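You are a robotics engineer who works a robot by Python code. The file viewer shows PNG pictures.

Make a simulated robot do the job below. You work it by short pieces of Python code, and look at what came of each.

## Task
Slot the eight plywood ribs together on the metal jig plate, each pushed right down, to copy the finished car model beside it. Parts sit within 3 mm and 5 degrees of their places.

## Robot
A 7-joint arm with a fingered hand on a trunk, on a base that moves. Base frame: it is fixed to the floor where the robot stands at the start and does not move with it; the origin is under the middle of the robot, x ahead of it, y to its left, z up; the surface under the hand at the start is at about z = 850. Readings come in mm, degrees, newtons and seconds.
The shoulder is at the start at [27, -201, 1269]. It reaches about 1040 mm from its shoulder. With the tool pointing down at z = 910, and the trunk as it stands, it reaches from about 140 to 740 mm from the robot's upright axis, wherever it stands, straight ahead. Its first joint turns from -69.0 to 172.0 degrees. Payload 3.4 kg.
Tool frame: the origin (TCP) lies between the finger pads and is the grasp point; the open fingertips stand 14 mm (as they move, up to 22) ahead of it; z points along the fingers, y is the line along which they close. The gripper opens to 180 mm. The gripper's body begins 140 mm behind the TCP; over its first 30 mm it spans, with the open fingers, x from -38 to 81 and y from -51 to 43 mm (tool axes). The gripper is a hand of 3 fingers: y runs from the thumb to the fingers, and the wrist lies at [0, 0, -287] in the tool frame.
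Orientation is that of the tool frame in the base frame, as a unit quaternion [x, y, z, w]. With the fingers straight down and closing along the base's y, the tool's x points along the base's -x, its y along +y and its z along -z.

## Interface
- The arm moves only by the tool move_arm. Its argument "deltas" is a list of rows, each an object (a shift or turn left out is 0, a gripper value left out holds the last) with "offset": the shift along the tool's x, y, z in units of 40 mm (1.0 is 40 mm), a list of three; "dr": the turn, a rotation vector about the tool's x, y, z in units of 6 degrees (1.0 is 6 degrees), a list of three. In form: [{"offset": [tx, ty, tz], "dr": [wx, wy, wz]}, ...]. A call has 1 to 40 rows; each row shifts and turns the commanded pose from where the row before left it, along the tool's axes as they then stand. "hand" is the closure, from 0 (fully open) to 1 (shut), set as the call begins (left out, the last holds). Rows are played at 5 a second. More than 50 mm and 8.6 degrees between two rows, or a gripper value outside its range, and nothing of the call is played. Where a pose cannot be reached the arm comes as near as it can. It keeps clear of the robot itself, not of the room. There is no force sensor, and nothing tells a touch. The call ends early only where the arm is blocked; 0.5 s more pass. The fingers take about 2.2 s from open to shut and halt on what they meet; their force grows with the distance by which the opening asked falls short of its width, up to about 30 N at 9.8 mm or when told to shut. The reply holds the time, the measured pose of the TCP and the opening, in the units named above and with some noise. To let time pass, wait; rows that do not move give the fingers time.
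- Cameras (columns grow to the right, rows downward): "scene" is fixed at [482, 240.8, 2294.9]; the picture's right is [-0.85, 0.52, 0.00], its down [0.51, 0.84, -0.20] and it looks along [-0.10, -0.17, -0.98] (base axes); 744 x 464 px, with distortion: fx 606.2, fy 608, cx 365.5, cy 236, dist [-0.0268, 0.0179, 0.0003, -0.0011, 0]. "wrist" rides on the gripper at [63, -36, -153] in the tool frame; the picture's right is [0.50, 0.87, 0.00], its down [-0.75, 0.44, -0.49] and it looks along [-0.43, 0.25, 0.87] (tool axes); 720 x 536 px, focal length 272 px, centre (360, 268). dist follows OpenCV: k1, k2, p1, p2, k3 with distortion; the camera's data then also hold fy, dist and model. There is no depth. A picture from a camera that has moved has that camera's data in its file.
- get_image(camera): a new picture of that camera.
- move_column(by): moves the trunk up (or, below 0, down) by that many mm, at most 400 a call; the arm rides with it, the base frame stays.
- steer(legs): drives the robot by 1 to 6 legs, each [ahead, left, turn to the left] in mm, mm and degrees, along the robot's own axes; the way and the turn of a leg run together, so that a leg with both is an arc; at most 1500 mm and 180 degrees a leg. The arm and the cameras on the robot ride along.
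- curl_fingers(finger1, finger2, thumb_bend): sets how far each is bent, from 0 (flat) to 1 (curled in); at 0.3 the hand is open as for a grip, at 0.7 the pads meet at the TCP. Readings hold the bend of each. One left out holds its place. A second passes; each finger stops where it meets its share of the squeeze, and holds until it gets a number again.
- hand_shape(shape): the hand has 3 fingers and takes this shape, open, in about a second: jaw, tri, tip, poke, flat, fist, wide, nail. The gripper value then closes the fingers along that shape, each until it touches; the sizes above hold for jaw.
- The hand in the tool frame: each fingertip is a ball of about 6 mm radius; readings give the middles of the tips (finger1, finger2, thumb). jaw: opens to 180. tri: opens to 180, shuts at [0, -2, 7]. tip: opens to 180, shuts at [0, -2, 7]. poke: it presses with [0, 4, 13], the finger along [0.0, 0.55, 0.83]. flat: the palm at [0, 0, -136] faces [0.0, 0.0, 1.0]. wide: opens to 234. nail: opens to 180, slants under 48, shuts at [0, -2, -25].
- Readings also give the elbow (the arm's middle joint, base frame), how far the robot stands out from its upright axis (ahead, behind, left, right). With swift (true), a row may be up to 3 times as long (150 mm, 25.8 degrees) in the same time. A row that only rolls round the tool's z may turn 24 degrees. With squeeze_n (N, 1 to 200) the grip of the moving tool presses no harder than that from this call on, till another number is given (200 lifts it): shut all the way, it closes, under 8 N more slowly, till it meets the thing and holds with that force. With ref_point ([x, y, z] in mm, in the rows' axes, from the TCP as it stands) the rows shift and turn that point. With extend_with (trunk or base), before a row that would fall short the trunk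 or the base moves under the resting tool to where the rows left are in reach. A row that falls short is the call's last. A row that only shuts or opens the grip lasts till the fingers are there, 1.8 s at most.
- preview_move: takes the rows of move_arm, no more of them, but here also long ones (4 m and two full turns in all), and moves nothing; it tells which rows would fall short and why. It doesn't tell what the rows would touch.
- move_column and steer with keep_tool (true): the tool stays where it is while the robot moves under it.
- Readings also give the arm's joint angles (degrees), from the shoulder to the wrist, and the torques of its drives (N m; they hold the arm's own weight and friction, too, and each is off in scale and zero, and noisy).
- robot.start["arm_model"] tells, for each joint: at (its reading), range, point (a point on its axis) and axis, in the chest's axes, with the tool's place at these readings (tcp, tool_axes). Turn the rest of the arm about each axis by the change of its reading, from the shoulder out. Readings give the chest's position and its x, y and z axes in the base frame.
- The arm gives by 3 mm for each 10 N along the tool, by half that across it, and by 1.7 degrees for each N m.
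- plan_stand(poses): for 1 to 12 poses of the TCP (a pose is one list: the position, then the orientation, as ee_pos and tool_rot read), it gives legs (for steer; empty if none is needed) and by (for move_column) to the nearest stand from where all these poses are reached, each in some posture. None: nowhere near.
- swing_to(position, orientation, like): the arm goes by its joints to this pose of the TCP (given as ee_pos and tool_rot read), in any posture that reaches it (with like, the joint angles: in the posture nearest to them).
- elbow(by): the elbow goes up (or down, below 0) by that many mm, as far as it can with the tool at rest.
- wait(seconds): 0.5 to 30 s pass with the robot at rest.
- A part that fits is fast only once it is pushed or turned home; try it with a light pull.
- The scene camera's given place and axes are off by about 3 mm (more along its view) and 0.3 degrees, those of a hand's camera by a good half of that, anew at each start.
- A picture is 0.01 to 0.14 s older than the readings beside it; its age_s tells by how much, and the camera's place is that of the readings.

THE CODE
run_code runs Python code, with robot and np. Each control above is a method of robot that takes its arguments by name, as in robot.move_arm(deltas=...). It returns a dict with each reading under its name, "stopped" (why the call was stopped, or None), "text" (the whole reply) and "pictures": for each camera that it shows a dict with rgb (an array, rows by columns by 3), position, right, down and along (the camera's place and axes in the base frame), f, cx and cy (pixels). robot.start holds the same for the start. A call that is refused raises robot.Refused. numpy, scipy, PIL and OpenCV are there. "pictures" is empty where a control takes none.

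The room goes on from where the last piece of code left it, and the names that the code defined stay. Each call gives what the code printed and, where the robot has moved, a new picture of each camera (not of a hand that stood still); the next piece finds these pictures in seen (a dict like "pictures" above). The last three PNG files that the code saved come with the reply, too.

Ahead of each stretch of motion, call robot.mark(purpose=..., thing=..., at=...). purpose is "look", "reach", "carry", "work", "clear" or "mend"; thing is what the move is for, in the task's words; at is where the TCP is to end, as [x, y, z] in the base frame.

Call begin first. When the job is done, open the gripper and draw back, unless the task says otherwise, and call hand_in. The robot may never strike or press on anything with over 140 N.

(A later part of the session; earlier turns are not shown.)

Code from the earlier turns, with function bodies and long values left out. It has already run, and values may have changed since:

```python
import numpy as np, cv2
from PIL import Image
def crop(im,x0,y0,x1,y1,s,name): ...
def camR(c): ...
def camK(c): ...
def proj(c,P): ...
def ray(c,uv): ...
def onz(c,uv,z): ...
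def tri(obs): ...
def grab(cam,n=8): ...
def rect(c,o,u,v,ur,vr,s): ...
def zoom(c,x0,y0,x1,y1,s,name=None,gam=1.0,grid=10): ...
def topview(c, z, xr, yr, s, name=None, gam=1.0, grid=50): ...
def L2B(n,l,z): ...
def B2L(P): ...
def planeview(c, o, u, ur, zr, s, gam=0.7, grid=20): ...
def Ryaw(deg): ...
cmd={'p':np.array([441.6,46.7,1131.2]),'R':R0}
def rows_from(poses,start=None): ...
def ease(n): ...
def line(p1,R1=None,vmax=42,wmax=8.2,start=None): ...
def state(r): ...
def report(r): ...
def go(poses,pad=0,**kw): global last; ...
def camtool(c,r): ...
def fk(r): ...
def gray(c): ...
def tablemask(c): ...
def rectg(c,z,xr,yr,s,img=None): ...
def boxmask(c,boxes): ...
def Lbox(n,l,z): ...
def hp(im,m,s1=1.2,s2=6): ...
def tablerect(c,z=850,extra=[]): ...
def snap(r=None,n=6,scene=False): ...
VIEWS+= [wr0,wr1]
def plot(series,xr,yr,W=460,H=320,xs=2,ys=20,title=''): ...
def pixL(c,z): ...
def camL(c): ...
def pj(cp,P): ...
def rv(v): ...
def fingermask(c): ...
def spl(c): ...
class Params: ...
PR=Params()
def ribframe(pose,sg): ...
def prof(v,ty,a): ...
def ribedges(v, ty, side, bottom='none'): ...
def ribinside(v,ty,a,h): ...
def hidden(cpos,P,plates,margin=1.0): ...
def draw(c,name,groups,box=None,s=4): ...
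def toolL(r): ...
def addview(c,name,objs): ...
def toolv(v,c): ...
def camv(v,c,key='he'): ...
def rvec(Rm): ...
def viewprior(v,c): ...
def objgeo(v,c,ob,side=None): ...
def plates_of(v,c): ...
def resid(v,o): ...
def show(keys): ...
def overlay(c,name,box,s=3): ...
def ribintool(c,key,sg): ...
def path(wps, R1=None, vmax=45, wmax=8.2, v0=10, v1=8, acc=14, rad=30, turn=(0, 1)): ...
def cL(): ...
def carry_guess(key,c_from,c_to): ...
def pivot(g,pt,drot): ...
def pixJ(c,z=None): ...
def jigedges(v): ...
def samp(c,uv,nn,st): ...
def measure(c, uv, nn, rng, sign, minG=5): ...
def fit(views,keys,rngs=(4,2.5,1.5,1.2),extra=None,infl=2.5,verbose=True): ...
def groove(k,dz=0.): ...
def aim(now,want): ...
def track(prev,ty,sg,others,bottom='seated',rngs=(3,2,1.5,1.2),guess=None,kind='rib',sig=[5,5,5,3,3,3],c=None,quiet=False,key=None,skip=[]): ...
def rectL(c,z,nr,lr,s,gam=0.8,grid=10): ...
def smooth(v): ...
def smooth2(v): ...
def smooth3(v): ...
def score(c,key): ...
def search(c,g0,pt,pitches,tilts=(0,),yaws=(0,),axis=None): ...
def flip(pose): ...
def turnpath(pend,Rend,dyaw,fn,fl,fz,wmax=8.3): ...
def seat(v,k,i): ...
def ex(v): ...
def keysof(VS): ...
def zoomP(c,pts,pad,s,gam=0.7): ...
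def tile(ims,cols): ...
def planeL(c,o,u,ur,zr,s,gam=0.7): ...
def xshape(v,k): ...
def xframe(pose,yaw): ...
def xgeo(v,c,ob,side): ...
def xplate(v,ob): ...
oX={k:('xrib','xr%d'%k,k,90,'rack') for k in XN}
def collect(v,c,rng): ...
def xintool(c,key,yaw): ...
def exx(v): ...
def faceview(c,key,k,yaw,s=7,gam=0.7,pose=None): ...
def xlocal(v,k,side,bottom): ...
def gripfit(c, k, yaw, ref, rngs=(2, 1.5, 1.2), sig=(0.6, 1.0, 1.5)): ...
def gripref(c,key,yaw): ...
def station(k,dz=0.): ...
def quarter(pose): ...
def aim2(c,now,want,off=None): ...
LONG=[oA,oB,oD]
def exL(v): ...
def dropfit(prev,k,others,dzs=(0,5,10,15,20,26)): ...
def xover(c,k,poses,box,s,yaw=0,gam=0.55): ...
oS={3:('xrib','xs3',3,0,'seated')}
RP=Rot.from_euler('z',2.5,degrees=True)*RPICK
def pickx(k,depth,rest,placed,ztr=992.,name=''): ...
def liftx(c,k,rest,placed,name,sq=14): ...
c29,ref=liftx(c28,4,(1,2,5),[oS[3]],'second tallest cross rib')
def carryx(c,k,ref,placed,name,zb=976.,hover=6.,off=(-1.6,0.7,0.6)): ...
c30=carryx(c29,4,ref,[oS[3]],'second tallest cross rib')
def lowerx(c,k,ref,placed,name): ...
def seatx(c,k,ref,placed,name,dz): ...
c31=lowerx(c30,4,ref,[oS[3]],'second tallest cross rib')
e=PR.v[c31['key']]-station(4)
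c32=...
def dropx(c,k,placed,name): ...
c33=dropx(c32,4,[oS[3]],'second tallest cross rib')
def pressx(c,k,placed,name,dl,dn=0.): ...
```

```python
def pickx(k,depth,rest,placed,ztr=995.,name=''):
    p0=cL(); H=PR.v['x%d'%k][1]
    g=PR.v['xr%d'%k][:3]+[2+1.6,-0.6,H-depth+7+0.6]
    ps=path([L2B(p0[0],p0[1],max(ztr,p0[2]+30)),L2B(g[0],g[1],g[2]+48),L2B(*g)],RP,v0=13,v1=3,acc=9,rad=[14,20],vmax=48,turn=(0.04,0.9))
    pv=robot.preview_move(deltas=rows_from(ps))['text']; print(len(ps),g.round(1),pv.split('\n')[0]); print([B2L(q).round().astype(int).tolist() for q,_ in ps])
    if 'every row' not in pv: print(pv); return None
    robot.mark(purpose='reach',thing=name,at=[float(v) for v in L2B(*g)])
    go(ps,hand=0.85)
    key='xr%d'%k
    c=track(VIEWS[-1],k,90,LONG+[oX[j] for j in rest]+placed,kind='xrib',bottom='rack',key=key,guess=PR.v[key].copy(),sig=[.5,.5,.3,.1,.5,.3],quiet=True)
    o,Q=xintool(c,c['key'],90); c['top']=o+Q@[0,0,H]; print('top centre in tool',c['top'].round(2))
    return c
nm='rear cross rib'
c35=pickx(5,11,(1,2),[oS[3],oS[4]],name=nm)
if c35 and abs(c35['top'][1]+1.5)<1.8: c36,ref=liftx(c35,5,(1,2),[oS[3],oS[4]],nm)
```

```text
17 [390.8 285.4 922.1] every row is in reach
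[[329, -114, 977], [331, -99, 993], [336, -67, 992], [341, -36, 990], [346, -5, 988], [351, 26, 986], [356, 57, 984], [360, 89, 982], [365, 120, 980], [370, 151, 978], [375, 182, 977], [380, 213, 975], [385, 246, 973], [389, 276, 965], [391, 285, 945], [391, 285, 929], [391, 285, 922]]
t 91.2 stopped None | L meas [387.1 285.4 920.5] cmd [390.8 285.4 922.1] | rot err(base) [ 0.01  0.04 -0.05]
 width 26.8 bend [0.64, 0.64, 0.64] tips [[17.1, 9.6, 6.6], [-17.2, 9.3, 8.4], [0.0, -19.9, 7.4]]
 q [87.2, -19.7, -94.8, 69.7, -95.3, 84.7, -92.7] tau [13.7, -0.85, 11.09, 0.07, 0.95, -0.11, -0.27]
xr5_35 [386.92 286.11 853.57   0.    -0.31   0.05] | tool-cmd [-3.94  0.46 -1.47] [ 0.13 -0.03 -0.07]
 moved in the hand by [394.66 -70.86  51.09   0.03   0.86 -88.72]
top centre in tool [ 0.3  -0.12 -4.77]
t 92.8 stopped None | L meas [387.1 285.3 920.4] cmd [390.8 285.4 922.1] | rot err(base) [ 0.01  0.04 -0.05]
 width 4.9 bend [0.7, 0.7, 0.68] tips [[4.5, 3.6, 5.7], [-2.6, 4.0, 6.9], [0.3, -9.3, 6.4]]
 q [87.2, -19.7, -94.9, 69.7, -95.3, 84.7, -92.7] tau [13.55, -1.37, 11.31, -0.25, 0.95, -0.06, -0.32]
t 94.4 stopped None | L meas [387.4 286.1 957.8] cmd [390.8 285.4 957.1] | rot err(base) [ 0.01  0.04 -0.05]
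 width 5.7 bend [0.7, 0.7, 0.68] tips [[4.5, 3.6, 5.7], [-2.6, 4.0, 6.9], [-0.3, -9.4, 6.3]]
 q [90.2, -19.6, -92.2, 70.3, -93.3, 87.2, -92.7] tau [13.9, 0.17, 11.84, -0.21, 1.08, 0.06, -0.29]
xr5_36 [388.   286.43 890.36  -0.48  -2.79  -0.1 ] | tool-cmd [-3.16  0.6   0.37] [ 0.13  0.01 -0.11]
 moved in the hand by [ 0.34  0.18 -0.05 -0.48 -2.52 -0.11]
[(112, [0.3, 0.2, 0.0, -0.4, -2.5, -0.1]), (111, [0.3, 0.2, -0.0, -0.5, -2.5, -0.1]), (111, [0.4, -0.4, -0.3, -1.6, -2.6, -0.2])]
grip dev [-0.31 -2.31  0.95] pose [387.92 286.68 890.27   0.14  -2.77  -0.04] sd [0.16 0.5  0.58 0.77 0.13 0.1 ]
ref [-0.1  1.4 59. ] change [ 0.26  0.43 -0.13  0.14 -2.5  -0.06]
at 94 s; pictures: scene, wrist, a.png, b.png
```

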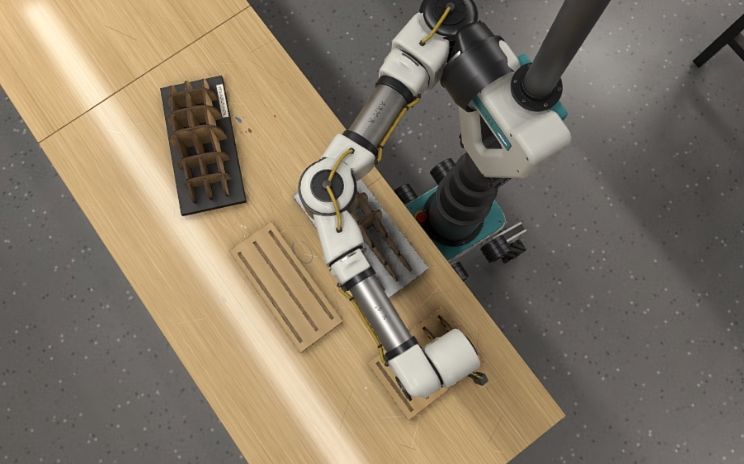

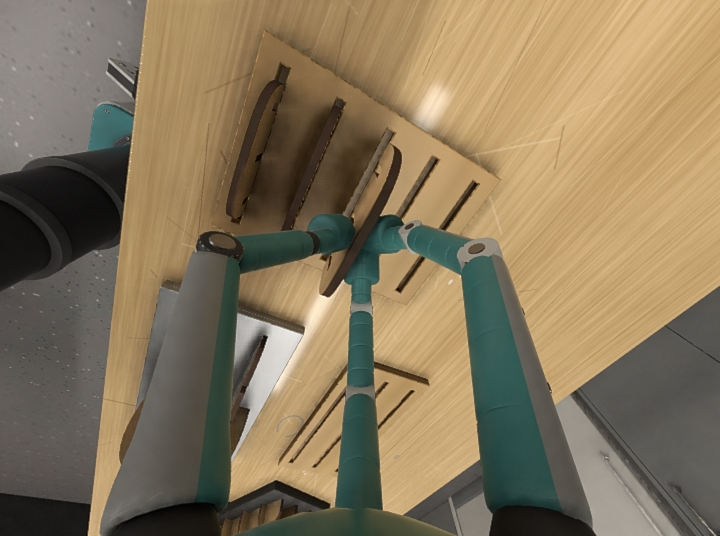

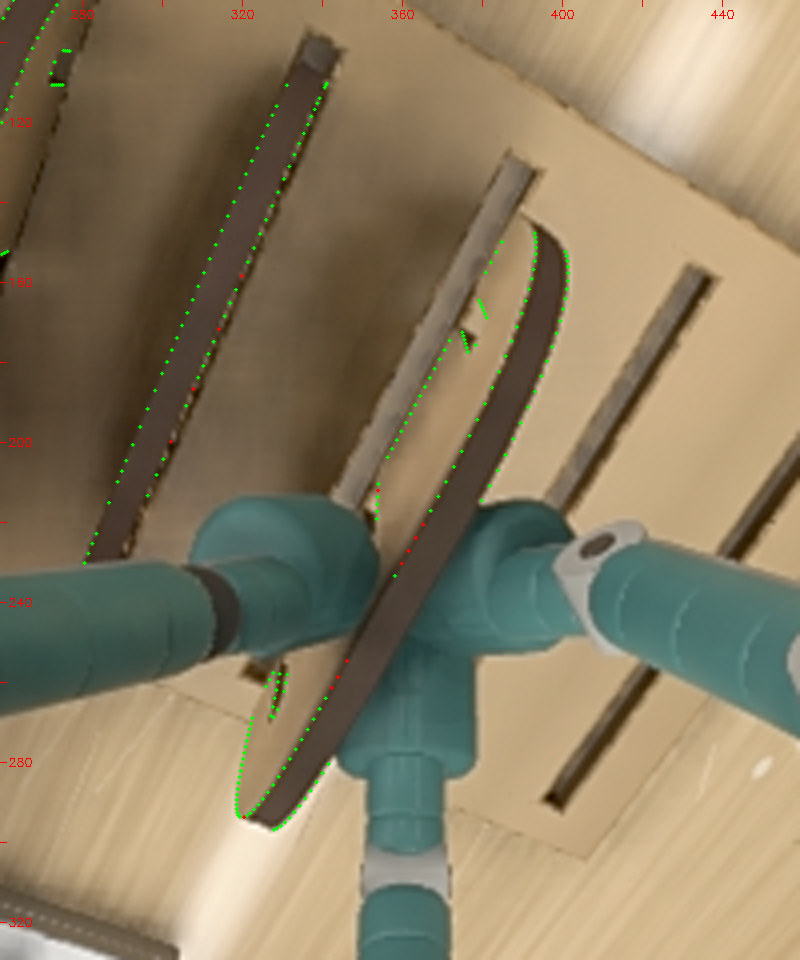

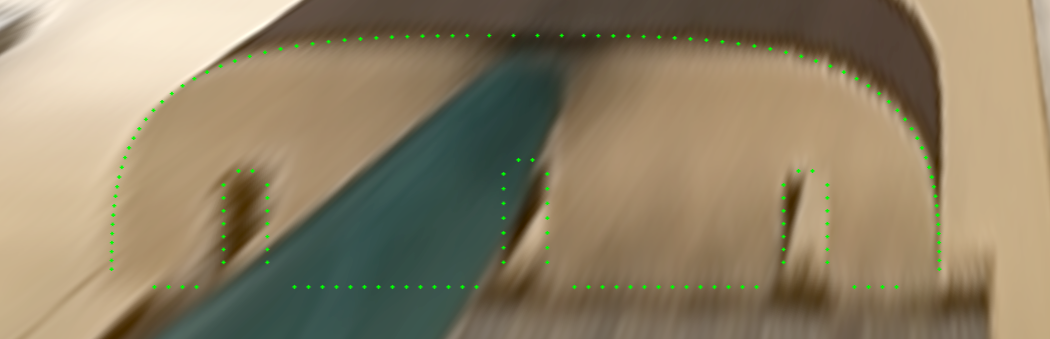

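```python
ref[1]=-0.9; ref[2]=59.9
c37=carryx(c36,5,ref,[oS[3],oS[4]],nm,hover=7.,off=(-2.0,0.2,1.2))
```

```text
[[391, 283, 901], [391, 277, 919], [391, 270, 944], [389, 248, 967], [384, 211, 975], [379, 179, 976], [375, 149, 976], [370, 119, 976], [366, 90, 976], [362, 60, 976], [357, 30, 976], [353, 0, 976], [349, -29, 976], [345, -59, 976], [340, -89, 976], [336, -119, 976], [332, -147, 975], [330, -161, 962], [330, -162, 949], [329, -163, 942]]
t 99.6 stopped None | L meas [ 328.1 -163.9 1009.9] cmd [ 328.8 -165.4 1009. ] | rot err(base) [-0.1   0.09  0.04]
 width 5.7 bend [0.7, 0.7, 0.68] tips [[4.5, 3.6, 5.7], [-2.6, 4.0, 6.9], [-0.3, -9.4, 6.3]]
 q [91.6, 51.7, -85.2, 128.7, -87.1, 94.2, -15.9] tau [10.62, -0.63, 9.79, -0.98, 0.97, -0.09, -0.24]
v37 ('jig',) gro:15/0.46 jout:86/0.09
v37 ('xrib', 'xq5_37') bot:18/0.12 sbot:4/0.28 topf:34/0.07 topn:69/0.14 wall:28/0.16
v37 ('rib', 'ribA') end:3/0.27 mouth:14/0.45 sbot:4/0.31 sh:3/0.00 topf:48/0.11 topn:42/0.10 wall:12/0.40
v37 ('rib', 'ribB') end:6/0.21 mouth:17/0.32 sbot:5/0.41 sh:3/0.08 topf:58/0.17 topn:42/0.53 wall:17/0.23
v37 ('rib', 'ribD') mouth:18/0.29 sbot:1/0.22 topf:45/0.34 topn:54/0.12 wall:4/0.17
v37 ('xrib', 'xs3') topf:40/0.60 topn:43/0.84
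v37 ('xrib', 'xs4') topf:48/0.22 topn:45/0.56
xq5_37 [ 327.78 -161.39  943.63    0.23    0.41    0.42] | tool-cmd [-1.45  1.08  1.74] [-0.06  0.16  0.11]
 moved in the hand by [ 0.01  0.21 -0.14  0.42  0.26  0.11]
grip dev [-0.32  0.18  0.16] pose [ 327.9  -161.4   943.67    0.24    0.04    0.43] sd [0.43 0.15 0.51 0.12 0.7  0.09]
off [ 0.51  0.88 79.24  0.24  0.04  0.33]
at 100 s; pictures: scene, wrist, a.png, b.png
```

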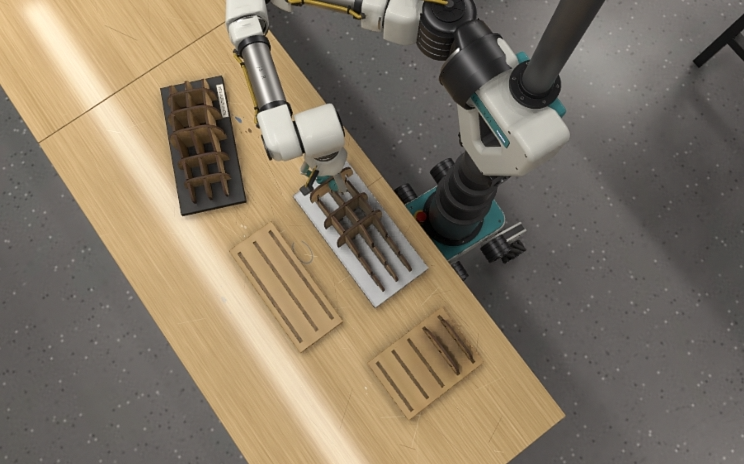

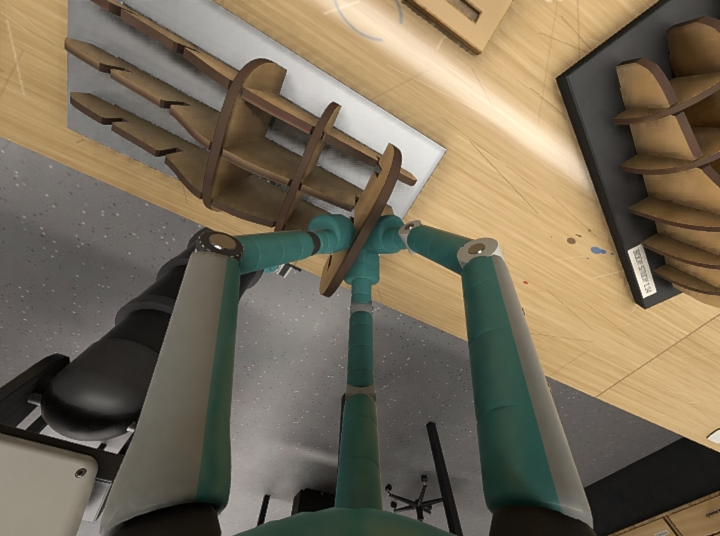

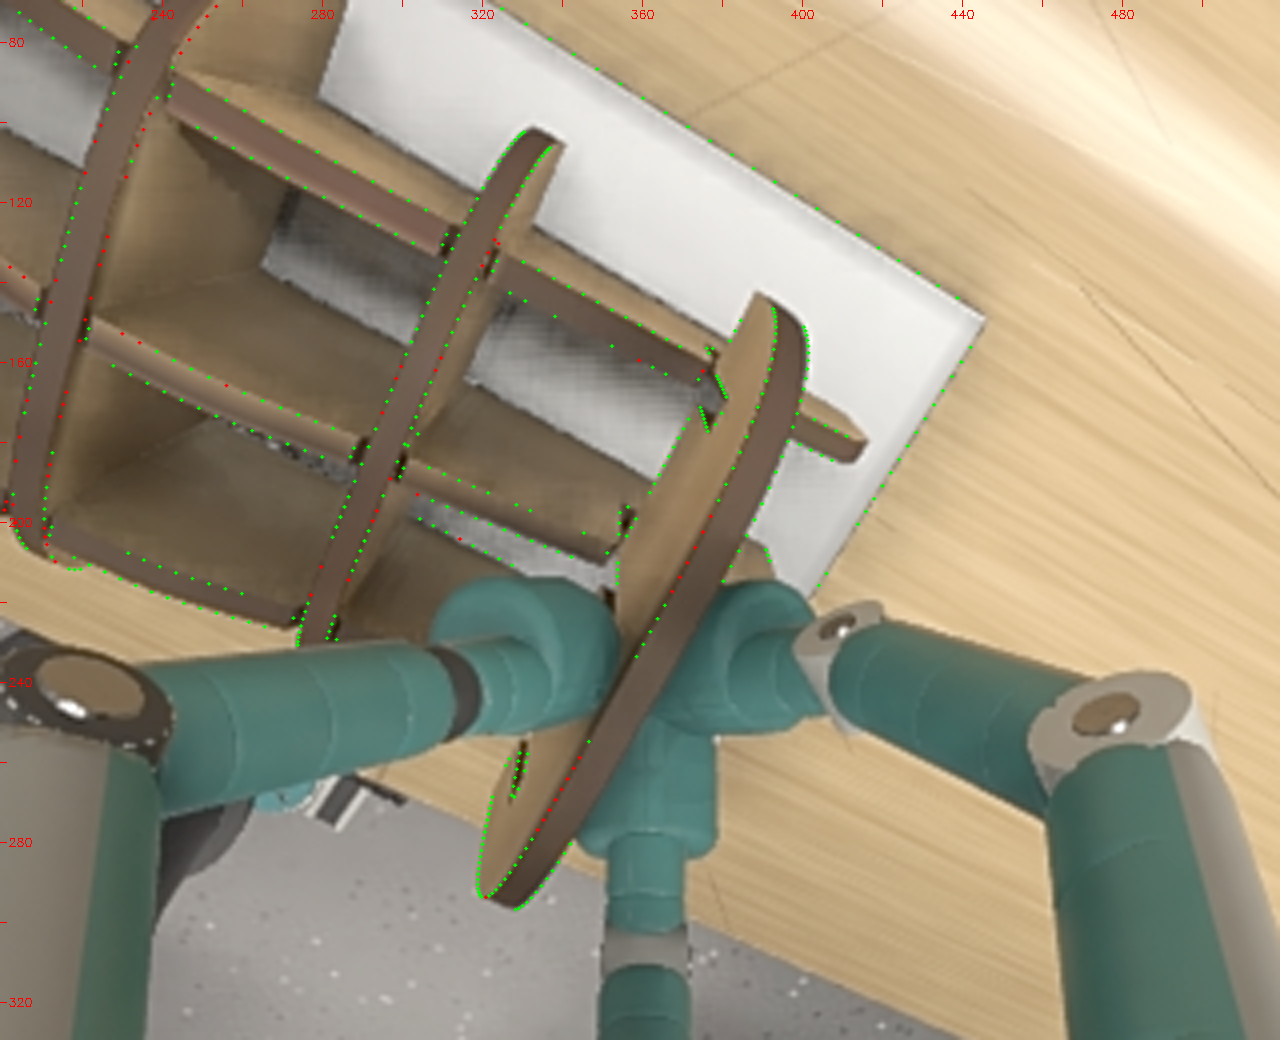

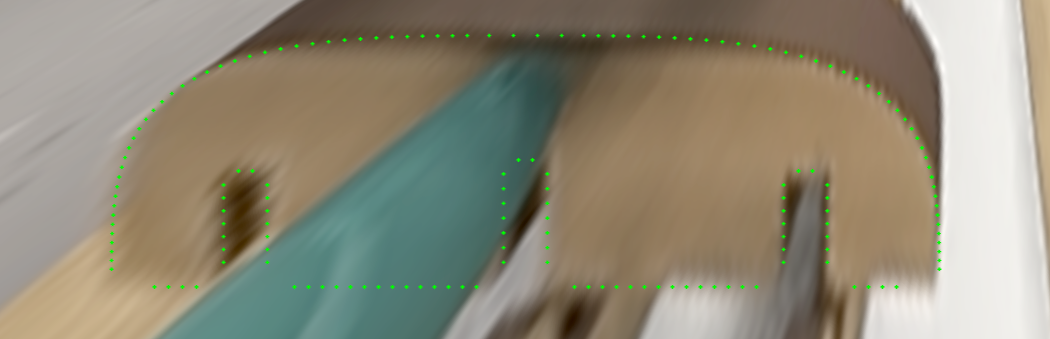

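```python
def refresh(cs,placed):
    ks=['ribA','ribB','ribD']+[o[1] for o in placed]
    fit(cs,ks+[c['name'] for c in cs],(2,1.5,1.2),extra=exL,verbose=False)
    for k,i in (('ribA',-1),('ribB',0),('ribD',1)): print(k,(PR.v[k]-groove(i)).round(2))
    for o in placed: print(o[1],(PR.v[o[1]]-station(o[2])).round(2),fit.sd[o[1]].round(2))
PL_=[oS[3],oS[4]]
refresh([c37],PL_); gripfit(c37,5,0,ref); print((PR.v[c37['key']]-station(5)).round(2))
c38=lowerx(c37,5,ref,PL_,nm)
e=PR.v[c38['key']]-station(5)
if abs(e[1])<1.5 and abs(c38['carried'][0]-station(5)[0])<1.6 and abs(e[5])<1.2: c39=seatx(c38,5,ref,PL_,nm,26.)
```

```text
ribA [ 0.02  0.02 -0.    0.    0.1   0.  ]
ribB [ 0.07 -0.04  0.01  0.01  0.22 -0.04]
ribD [ 0.06 -0.2  -0.    0.    0.11  0.04]
xs3 [ 0.15 -0.11  0.07 -0.25  0.06 -0.09] [0.4  0.59 0.61 0.31 0.4  0.16]
xs4 [ 0.02 -0.04  0.2   0.23  0.02  0.12] [0.56 0.49 0.97 0.33 0.48 0.18]
grip dev [-0.29  0.18  0.12] pose [ 327.91 -161.35  943.44    0.28   -0.04    0.44] sd [0.43 0.14 0.53 0.12 0.7  0.09]
[ 0.51  0.85 79.02  0.28 -0.04  0.34]
t 101.5 stopped None | L meas [ 325.9 -165.4  973.6] cmd [ 328.4 -165.9  971.9] | rot err(base) [ 0.07 -0.03  0.03]
 width 5.7 bend [0.7, 0.7, 0.68] tips [[4.5, 3.6, 5.7], [-2.6, 4.0, 6.9], [-0.3, -9.4, 6.3]]
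 q [89.4, 52.0, -88.7, 129.4, -91.8, 91.0, -15.4] tau [10.43, 0.22, 9.36, -0.52, 0.91, -0.17, -0.32]
xq5_38 [ 326.74 -162.45  905.89    0.17    0.03   -0.01] | tool-cmd [-2.23  0.62  0.97] [ 0.13 -0.1   0.09]
 moved in the hand by [-0.21  0.03  0.05  0.02  0.29 -0.08]
carried [-0.44 -0.27 41.42  0.15 -0.26 -0.03]
grip dev [-0.2   0.16  0.02] pose [ 326.85 -162.43  905.92    0.17   -0.24   -0.  ] sd [0.5  0.15 0.54 0.12 0.8  0.09]
off [-0.55 -0.23 41.5   0.17 -0.24 -0.1 ]
t 102.9 stopped None | L meas [ 327.9 -164.7  957.4] cmd [ 328.9 -165.5  956.4] | rot err(base) [ 0.24 -0.01 -0.06]
 width 5.7 bend [0.7, 0.7, 0.68] tips [[4.5, 3.6, 5.7], [-2.6, 4.0, 6.9], [-0.3, -9.4, 6.3]]
 q [87.8, 52.0, -89.6, 129.1, -93.8, 89.9, -15.6] tau [10.7, 0.94, 9.65, -0.47, 0.88, -0.17, -0.33]
xq5_39 [ 327.53 -162.4   890.44    0.12    0.26    0.08] | tool-cmd [-1.76  0.34  1.08] [ 0.31 -0.07 -0.  ]
 moved in the hand by [-0.28 -0.13 -0.15 -0.06  0.49  0.07]
grip dev [-0.34  0.24  0.16] pose [ 327.59 -162.37  890.4     0.15    0.11    0.08] sd [0.71 0.17 0.64 0.12 1.13 0.12]
off [ 0.19 -0.17 25.97  0.15  0.11 -0.01]
at 103 s; pictures: scene, wrist, a.png
```

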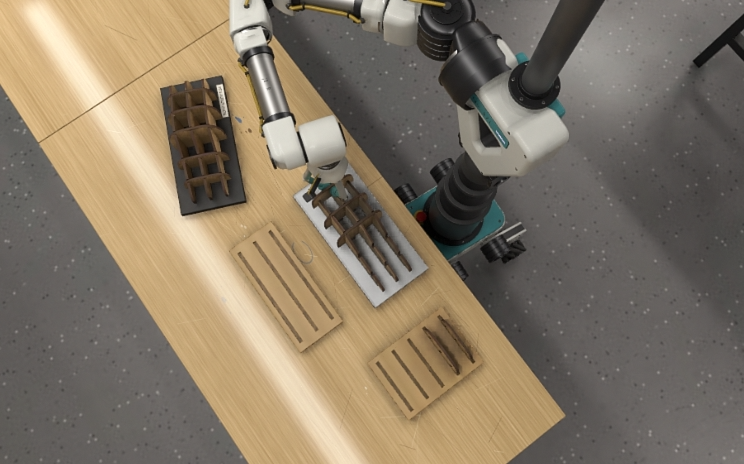

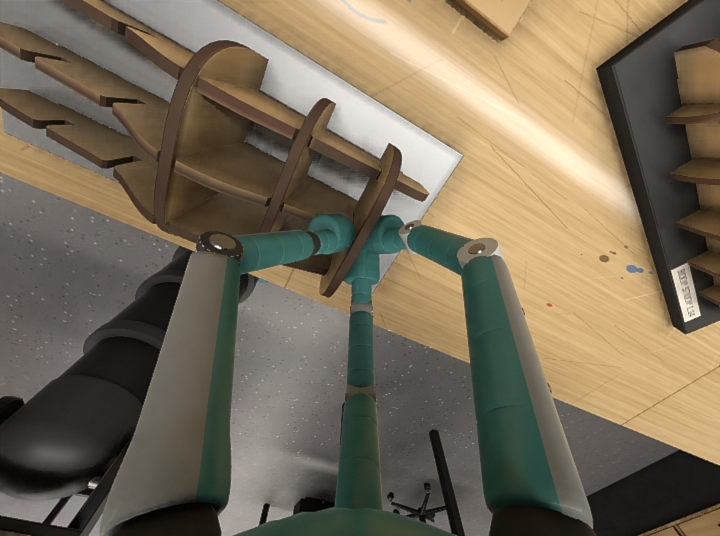

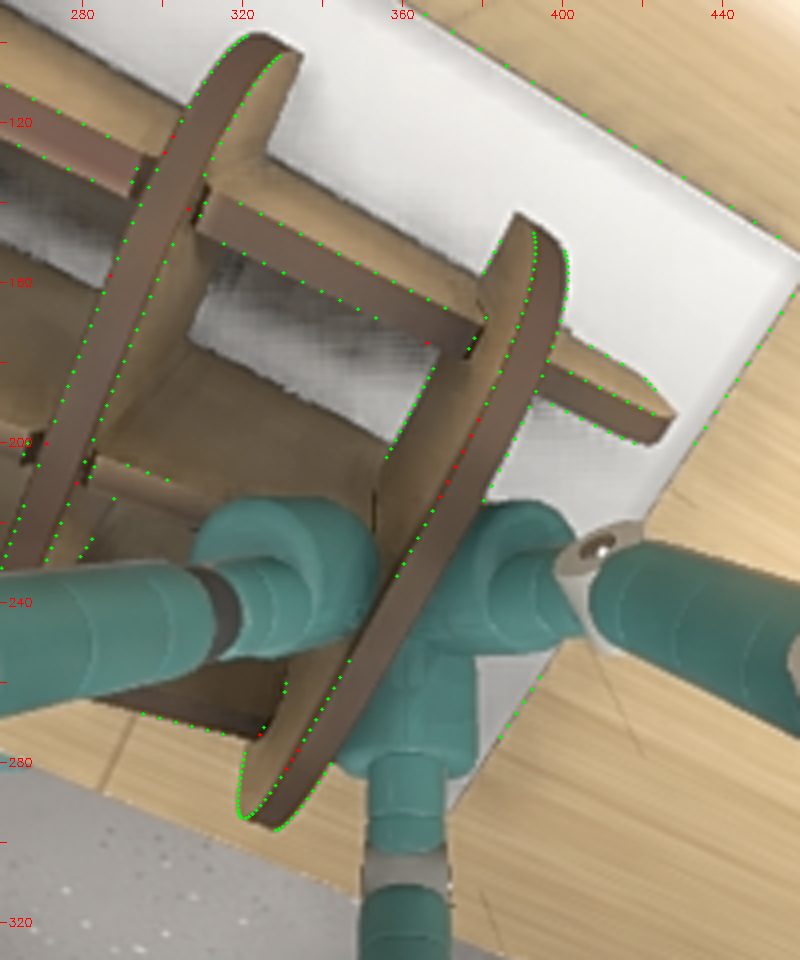

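```python
def dropx(c,k,placed,name,hand=0.905):
    robot.mark(purpose='work',thing=name,at=[float(v) for v in cmd['p']])
    go([],pad=2,hand=hand)
    c2=track(c,k,0,LONG+placed,kind='xrib',bottom='seated',guess=station(k),sig=[.7,1,3,1,.5,.5],quiet=True,rngs=(2,1.5,1.2))
    c2['sc']=score(c2,c2['key']); print('off',(PR.v[c2['key']]-station(k)).round(2),fit.sd[c2['key']].round(2),'score',c2['sc'])
    Image.fromarray(xover(c2,k,[station(k),station(k,4)],(290,110,430,310),6)).save('a.png')
    return c2
c40=dropx(c39,5,PL_,nm)
```

```text
t 104.3 stopped None | L meas [ 328.1 -164.9  957.4] cmd [ 328.9 -165.5  956.4] | rot err(base) [ 0.24 -0.01 -0.06]
 width 16.5 bend [0.66, 0.66, 0.66] tips [[12.2, 7.7, 6.7], [-11.9, 8.0, 7.5], [0.0, -15.4, 7.2]]
 q [87.8, 52.0, -89.6, 129.1, -93.9, 89.9, -15.6] tau [10.96, 0.52, 9.67, -0.37, 0.97, 0.0, -0.26]
xq5_40 [ 327.34 -162.14  863.14    0.38   -0.03    0.04] | tool-cmd [-1.43  0.26  1.01] [ 0.26 -0.08  0.02]
 moved in the hand by [ -0.6    0.4  -27.24   0.29  -0.13  -0.07]
off [-0.06  0.07 -1.28  0.38 -0.03 -0.05] [0.47 0.69 1.55 0.47 0.47 0.2 ] score 61.45335435193314
at 104 s; pictures: scene, wrist, a.png
```

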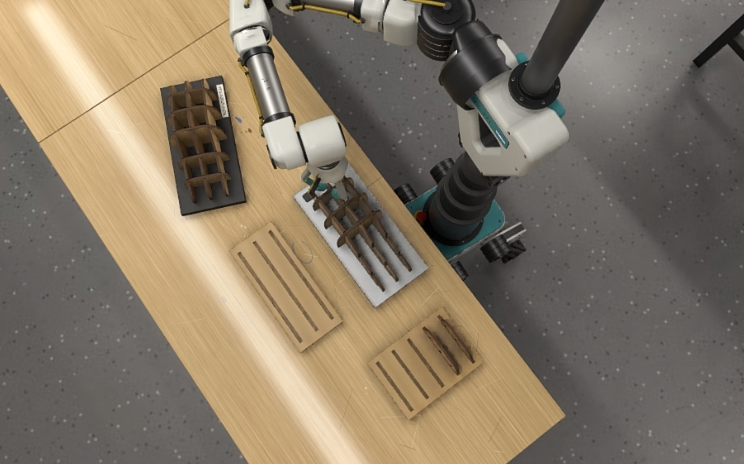

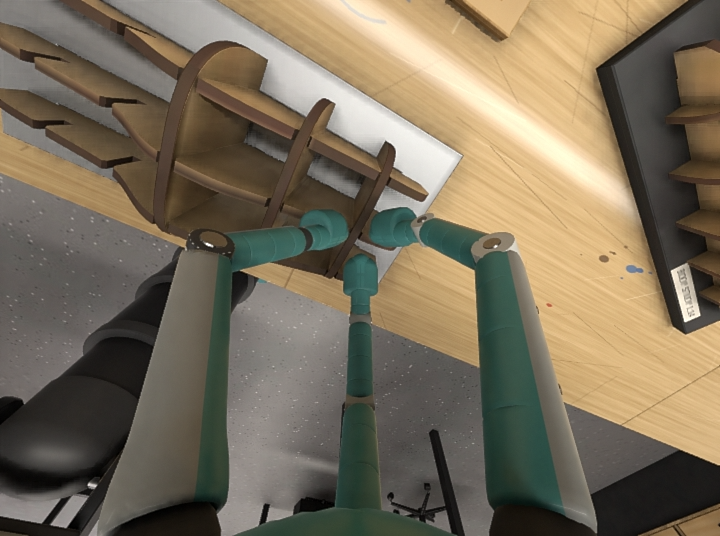

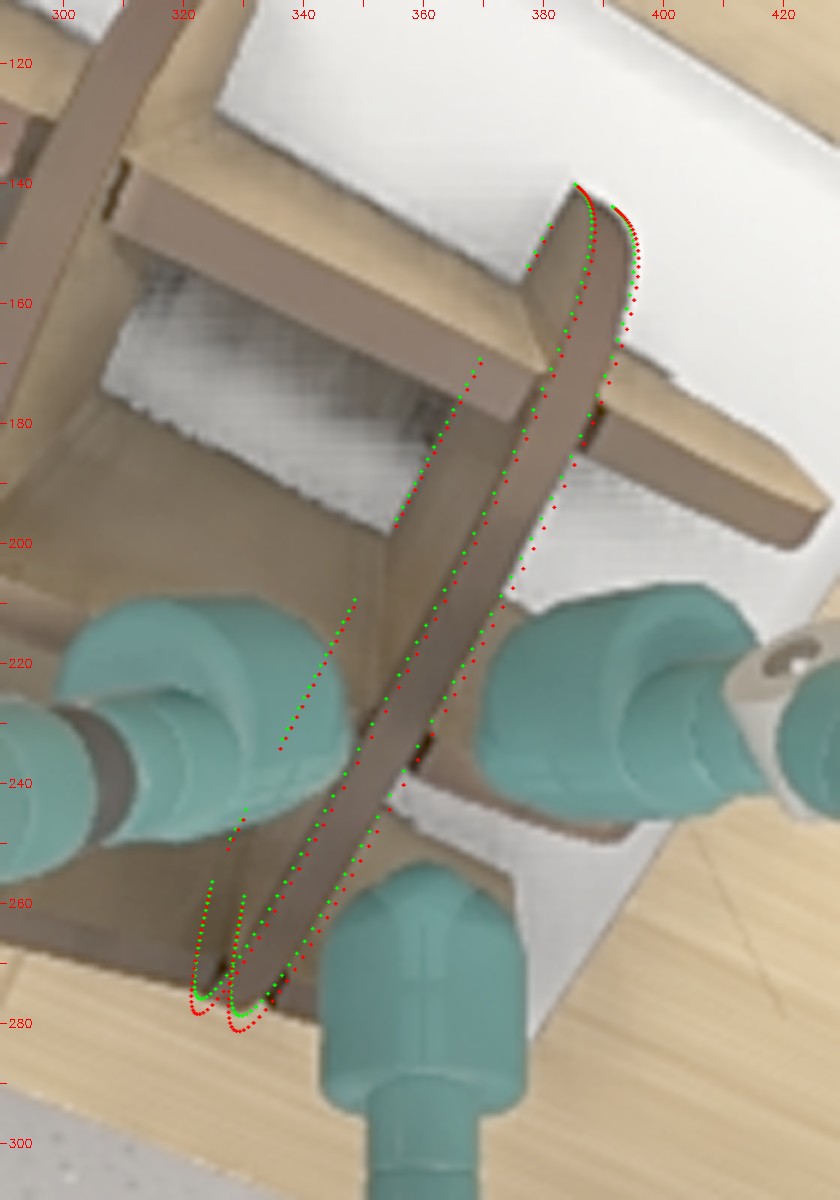

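```python
def pressx(c,k,placed,name,dl,dn=0.,over=3.2):
    H=PR.v['x%d'%k][1]; p0=cL(); zc=station(k)[2]+H+14-1.0; z0=p0[2]
    zs=list(np.linspace(z0,zc-over,max(3,int(np.ceil((z0-zc+over)/3)))+1))
    ps=[(L2B(p0[0]+dn,p0[1]+dl,z),cmd['R']) for z in zs]
    robot.mark(purpose='work',thing=name,at=[float(v) for v in ps[-1][0]])
    go(ps,hand=1.0,squeeze_n=30)
    c2=track(c,k,0,LONG+placed,kind='xrib',bottom='seated',guess=station(k),sig=[.7,1,3,1,.5,.5],quiet=True,rngs=(2,1.5,1.2))
    print('off',(PR.v[c2['key']]-station(k)).round(2),fit.sd[c2['key']].round(2))
    PR.add('xs%d'%k,station(k),[.7,1,1,.5,.5,.5]); oS[k]=('xrib','xs%d'%k,k,0,'seated')
    return c2
c41=pressx(c40,5,PL_,nm,-1.5,0.)
PL_=[oS[3],oS[4],oS[5]]
def pickx(k,depth,rest,placed,ztr=1000.,name='',off=(-3.3,0.4,-1.0)):
    p0=cL(); H=PR.v['x%d'%k][1]
    g=PR.v['xr%d'%k][:3]+[1.3,0,H-depth+7]-np.array(off)
    ps=path([L2B(p0[0],p0[1],max(ztr,p0[2]+30)),L2B(g[0],g[1],g[2]+48),L2B(*g)],RP,v0=13,v1=3,acc=9,rad=[20,20],vmax=48,turn=(0.04,0.9))
    pv=robot.preview_move(deltas=rows_from(ps))['text']; print(len(ps),g.round(1),pv.split('\n')[0]); print([B2L(q).round().astype(int).tolist() for q,_ in ps])
    if 'every row' not in pv: print(pv); return None
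    robot.mark(purpose='reach',thing=name,at=[float(v) for v in L2B(*g)])
    go(ps,hand=0.85)
    key='xr%d'%k
    c=track(VIEWS[-1],k,90,LONG+[oX[j] for j in rest]+placed,kind='xrib',bottom='rack',key=key,guess=PR.v[key].copy(),sig=[.5,.5,.3,.1,.5,.3],quiet=True)
    o,Q=xintool(c,c['key'],90); c['top']=o+Q@[0,0,H]; print('top centre in tool',c['top'].round(2))
    return c
nm='windscreen cross rib'
c42=pickx(2,9,(1,),PL_,name=nm)
```

```text
t 105.7 stopped None | L meas [ 328.1 -164.8  952.5] cmd [ 328.9 -167.   946. ] | rot err(base) [ 0.24 -0.01  0.05]
 width 0.1 bend [0.7, 0.7, 0.7] tips [[5.0, 3.9, 8.1], [-3.9, 4.2, 8.2], [0.7, -5.0, 7.4]]
 q [87.1, 52.2, -89.8, 128.9, -94.7, 89.4, -16.1] tau [8.13, 0.62, 4.43, -0.68, -0.14, 0.46, -0.31]
xq5_41 [ 327.29 -162.27  863.38    0.62   -0.05    0.04] | tool-cmd [-1.41  1.72  5.9 ] [ 0.32 -0.14  0.12]
 moved in the hand by [-0.17 -0.17  5.73  0.19  0.05 -0.1 ]
off [-0.11 -0.07 -1.05  0.62 -0.05 -0.06] [0.46 0.7  1.48 0.5  0.48 0.22]
18 [346.7 285.8 912.2] every row is in reach
[[329, -167, 962], [329, -166, 987], [330, -136, 997], [331, -102, 994], [333, -67, 991], [334, -32, 988], [336, 3, 985], [337, 38, 982], [338, 73, 979], [340, 108, 976], [341, 142, 973], [342, 177, 970], [344, 212, 967], [345, 249, 963], [346, 278, 955], [347, 286, 934], [347, 286, 919], [347, 286, 912]]
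t 110.6 stopped None | L meas [343.8 285.8 913.4] cmd [346.7 285.8 912.2] | rot err(base) [-0.08 -0.05  0.19]
 width 26.3 bend [0.64, 0.64, 0.64] tips [[17.7, 10.3, 7.3], [-16.5, 9.9, 6.7], [-1.0, -20.0, 7.3]]
 q [86.1, -20.4, -95.2, 75.5, -96.9, 85.2, -86.5] tau [12.93, -1.3, 11.52, 0.16, 0.92, -0.07, -0.26]
xr2_42 [341.96 285.88 853.67   0.    -0.04   0.04] | tool-cmd [-2.56  0.52  1.36] [0.04 0.03 0.21]
 moved in the hand by [444.64 -13.36  57.98   1.96   1.94 -90.15]
top centre in tool [-0.48 -2.18  0.26]
at 111 s; pictures: scene, wrist
```

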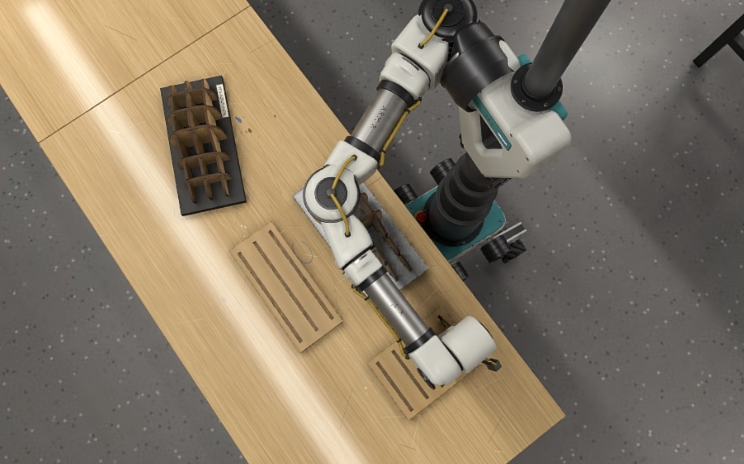

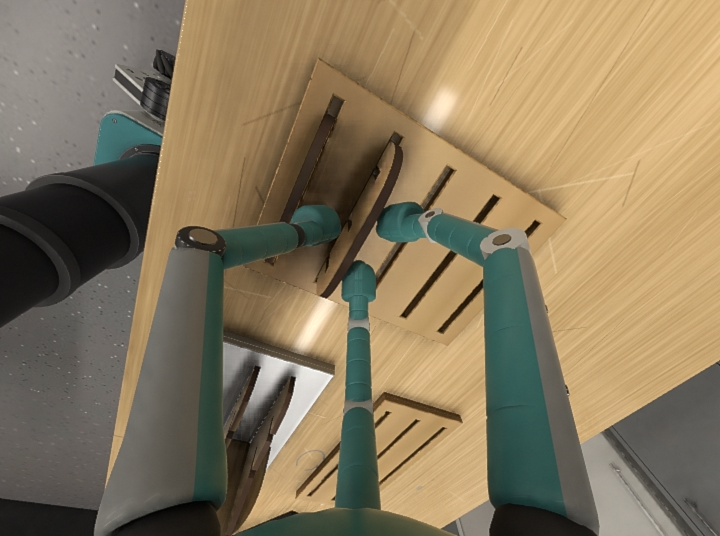

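```python
def liftx(c,k,rest,placed,name,sq=14,d=(0,0,0)):
    ref=gripref(c,c['key'],90); ref[2]+=d[2]-0.7; ref[0]+=d[1]; ref[1]=-0.9
    p=L2B(*(cL()+np.array(d)))
    robot.mark(purpose='reach',thing=name,at=[float(v) for v in p])
    go([(p,cmd['R'])],pad=7 if any(d) else 2,hand=1.0,squeeze_n=sq)
    tgt=L2B(*(cL()+[0,0,35]))
    robot.mark(purpose='carry',thing=name,at=[float(v) for v in tgt])
    go(path([tgt],v0=1,v1=6,acc=4,vmax=20))
    c2=track(c,k,90,LONG+[oX[j] for j in rest]+placed,kind='xrib',bottom='free',rngs=(6,4,3,2,1.5,1.2),quiet=True)
    g0=carry_guess(c['key'],c,c2); g0[:3]-=np.array(d); pt=toolv(PR.v,c2)[0]+[-2,0,-6]
    key=c2['key']; best=[]; objs=c2['objs']; c2['objs']=[objs[1]]
    for a in (-3,0,3):
        for y in (-2,2,6,10):
            PR.v[key][:]=pivot(g0,pt,[a,0,y]); PR.p[key][:]=PR.v[key]
            try: fit([c2],[key],(5,3,2,1.3),verbose=False); best.append((score(c2,key),PR.v[key].copy()))
            except Exception: pass
    best.sort(key=lambda x:-x[0]); c2['objs']=objs; PR.v[key][:]=best[0][1]; print([(round(s),(p-g0).round(1).tolist()) for s,p in best[:3]])
    gripfit(c2,k,90,ref); print('ref',ref.round(1),'change',(PR.v[key]-g0).round(2))
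    overlay(c2,'a.png',(260,90,460,330),4); Image.fromarray(faceview(c2,key,k,90)).save('b.png')
    return c2,ref
c43,ref=liftx(c42,2,(1,),PL_,nm,d=(-0.5,0,-2.3))
```

```text
t 112.3 stopped None | L meas [343.8 285.6 910.6] cmd [346.2 285.8 909.9] | rot err(base) [-0.08  0.11  0.19]
 width 3.8 bend [0.7, 0.7, 0.69] tips [[5.7, 4.6, 5.6], [-2.5, 5.4, 7.3], [-0.1, -8.5, 6.8]]
 q [85.9, -20.4, -95.5, 75.6, -97.0, 85.0, -86.4] tau [12.56, -1.67, 11.68, -0.15, 0.87, -0.05, -0.29]
t 113.8 stopped None | L meas [343.2 287.1 944.8] cmd [346.2 285.8 944.9] | rot err(base) [-0.08 -0.05  0.19]
 width 3.7 bend [0.7, 0.7, 0.69] tips [[5.7, 4.6, 5.6], [-2.5, 5.4, 7.3], [-0.1, -8.5, 6.8]]
 q [88.7, -20.3, -92.8, 76.3, -94.9, 87.4, -86.3] tau [13.12, -1.29, 12.04, -0.5, 1.1, 0.09, -0.32]
xr2_43 [343.62 287.05 887.81  -0.66  -2.35  -0.08] | tool-cmd [-2.65  1.09 -0.16] [ 0.03 -0.    0.19]
 moved in the hand by [ 2.22  0.61  2.96 -0.65 -2.27 -0.1 ]
[(128, [1.7, 0.7, 0.8, -0.5, -2.3, -0.1]), (127, [1.6, 1.1, 1.2, 0.4, -2.3, 0.0]), (127, [1.7, 0.7, 0.7, -0.6, -2.3, -0.1])]
grip dev [-0.61  0.52 -0.46] pose [343.51 287.58 888.33   0.5   -2.35   0.05] sd [0.17 0.59 0.71 0.84 0.13 0.13]
ref [ 0.5 -0.9 49.9] change [ 1.61  1.14  1.19  0.51 -2.27  0.03]
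at 114 s; pictures: scene, wrist, a.png, b.png
```

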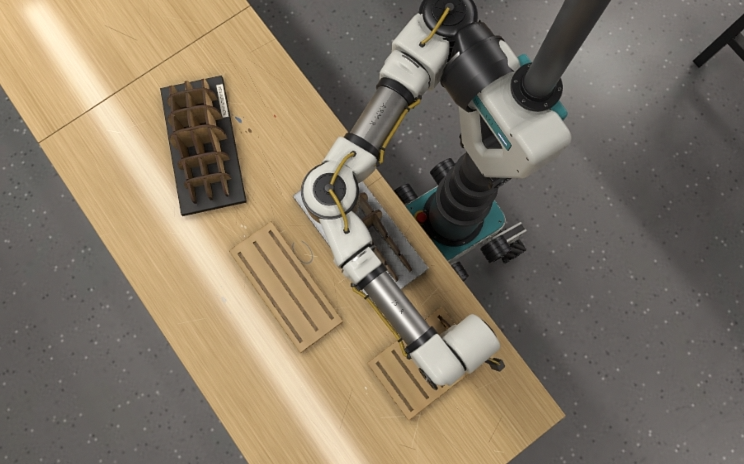

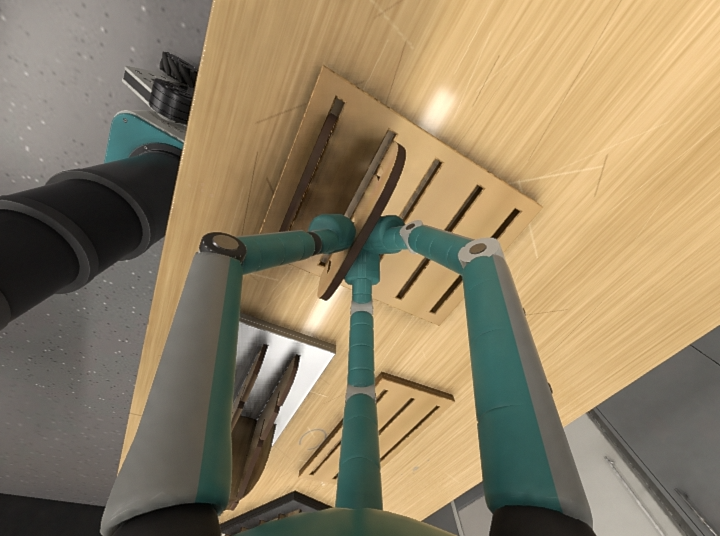

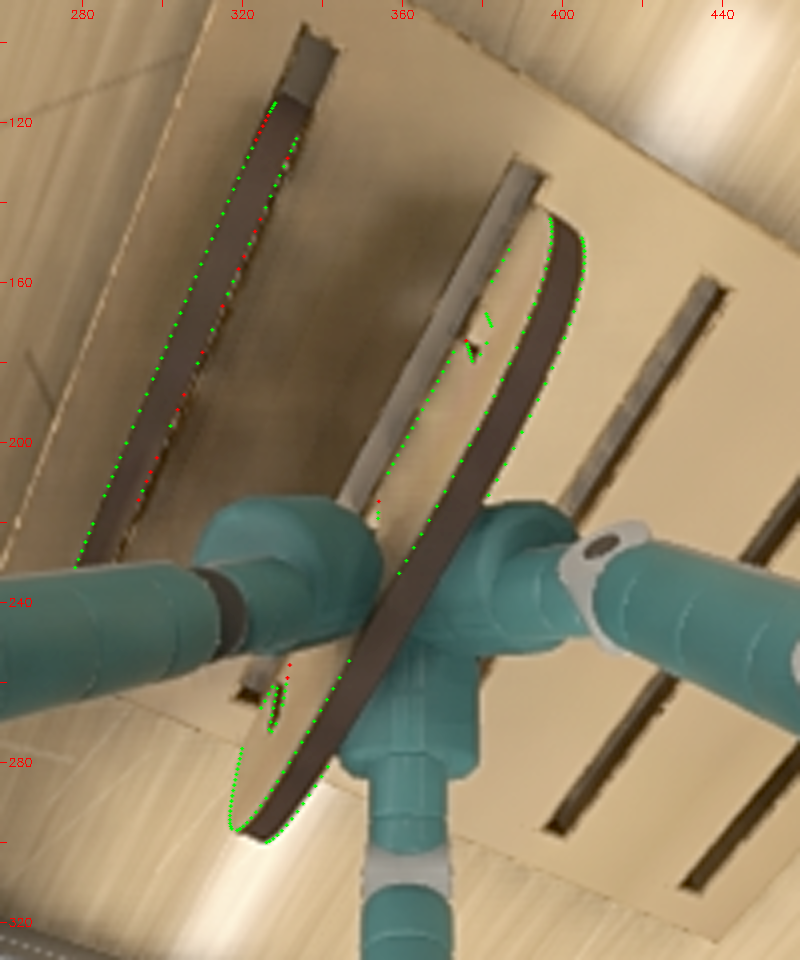

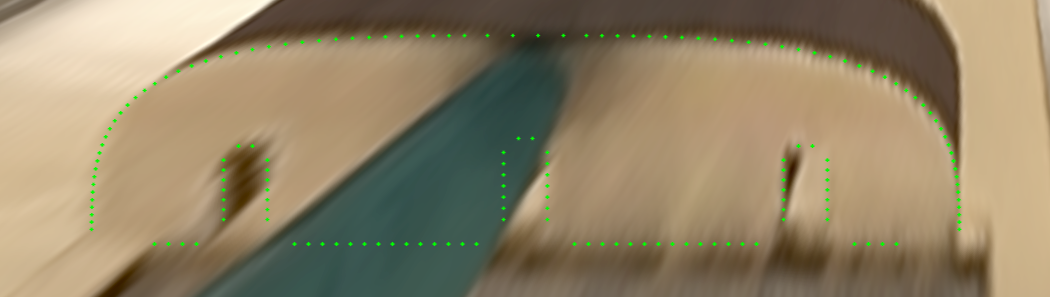

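```python
ref[1]=-0.5; ref[2]=49.6
c44=carryx(c43,2,ref,PL_,nm,zb=944.,hover=8.,off=(-1.8,0.7,1.0))
```

```text
[[346, 283, 899], [346, 277, 917], [345, 259, 934], [344, 234, 941], [343, 215, 944], [342, 197, 944], [340, 179, 944], [339, 161, 944], [338, 143, 944], [337, 125, 944], [336, 107, 944], [335, 89, 944], [334, 71, 944], [333, 53, 944], [332, 35, 944], [331, 15, 943], [329, 3, 937], [329, 0, 931]]
t 118.1 stopped None | L meas [325.4  -4.8 987.4] cmd [328.8  -2.  987.4] | rot err(base) [-0.2   0.12  0.46]
 width 3.7 bend [0.7, 0.7, 0.69] tips [[3.2, 4.0, 5.8], [-4.0, 5.0, 7.3], [-0.1, -8.5, 6.8]]
 q [90.7, 22.5, -87.8, 118.6, -89.5, 92.8, 2.9] tau [13.03, -0.57, 10.59, -0.91, 0.94, 0.02, -0.27]
v44 ('jig',) gro:13/0.19 jout:105/0.09
v44 ('xrib', 'xq2_44') bot:19/0.08 sbot:4/0.20 topf:37/0.11 topn:69/0.13 wall:30/0.15
v44 ('rib', 'ribA') end:3/0.18 mouth:7/0.33 sbot:2/0.03 sh:3/0.15 topf:35/0.19 topn:17/0.07 wall:7/0.27
v44 ('rib', 'ribB') end:3/0.35 mouth:10/0.11 sbot:4/0.52 sh:3/0.28 topf:35/0.12 topn:16/0.40 wall:9/0.21
v44 ('rib', 'ribD') end:3/0.15 mouth:8/0.39 sbot:4/0.02 sh:3/0.07 topf:28/0.29 topn:37/0.11 wall:9/0.16
v44 ('xrib', 'xs3') topf:33/0.26 topn:32/0.45
v44 ('xrib', 'xs4') topf:12/0.25 topn:13/0.63
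xq2_44 [325.64  -1.27 931.89  -0.49   0.71  -0.71] | tool-cmd [-2.82 -1.32  0.34] [-0.21  0.13  0.38]
 moved in the hand by [-0.32 -0.03  0.56 -0.24  0.58 -1.  ]
grip dev [-0.48 -0.05 -0.85] pose [325.81  -1.23 932.01  -0.49   0.24  -0.68] sd [0.42 0.16 0.62 0.13 0.84 0.12]
off [-1.31 -2.25 67.58 -0.49  0.24 -0.78]
at 118 s; pictures: scene, wrist, a.png, b.png
```

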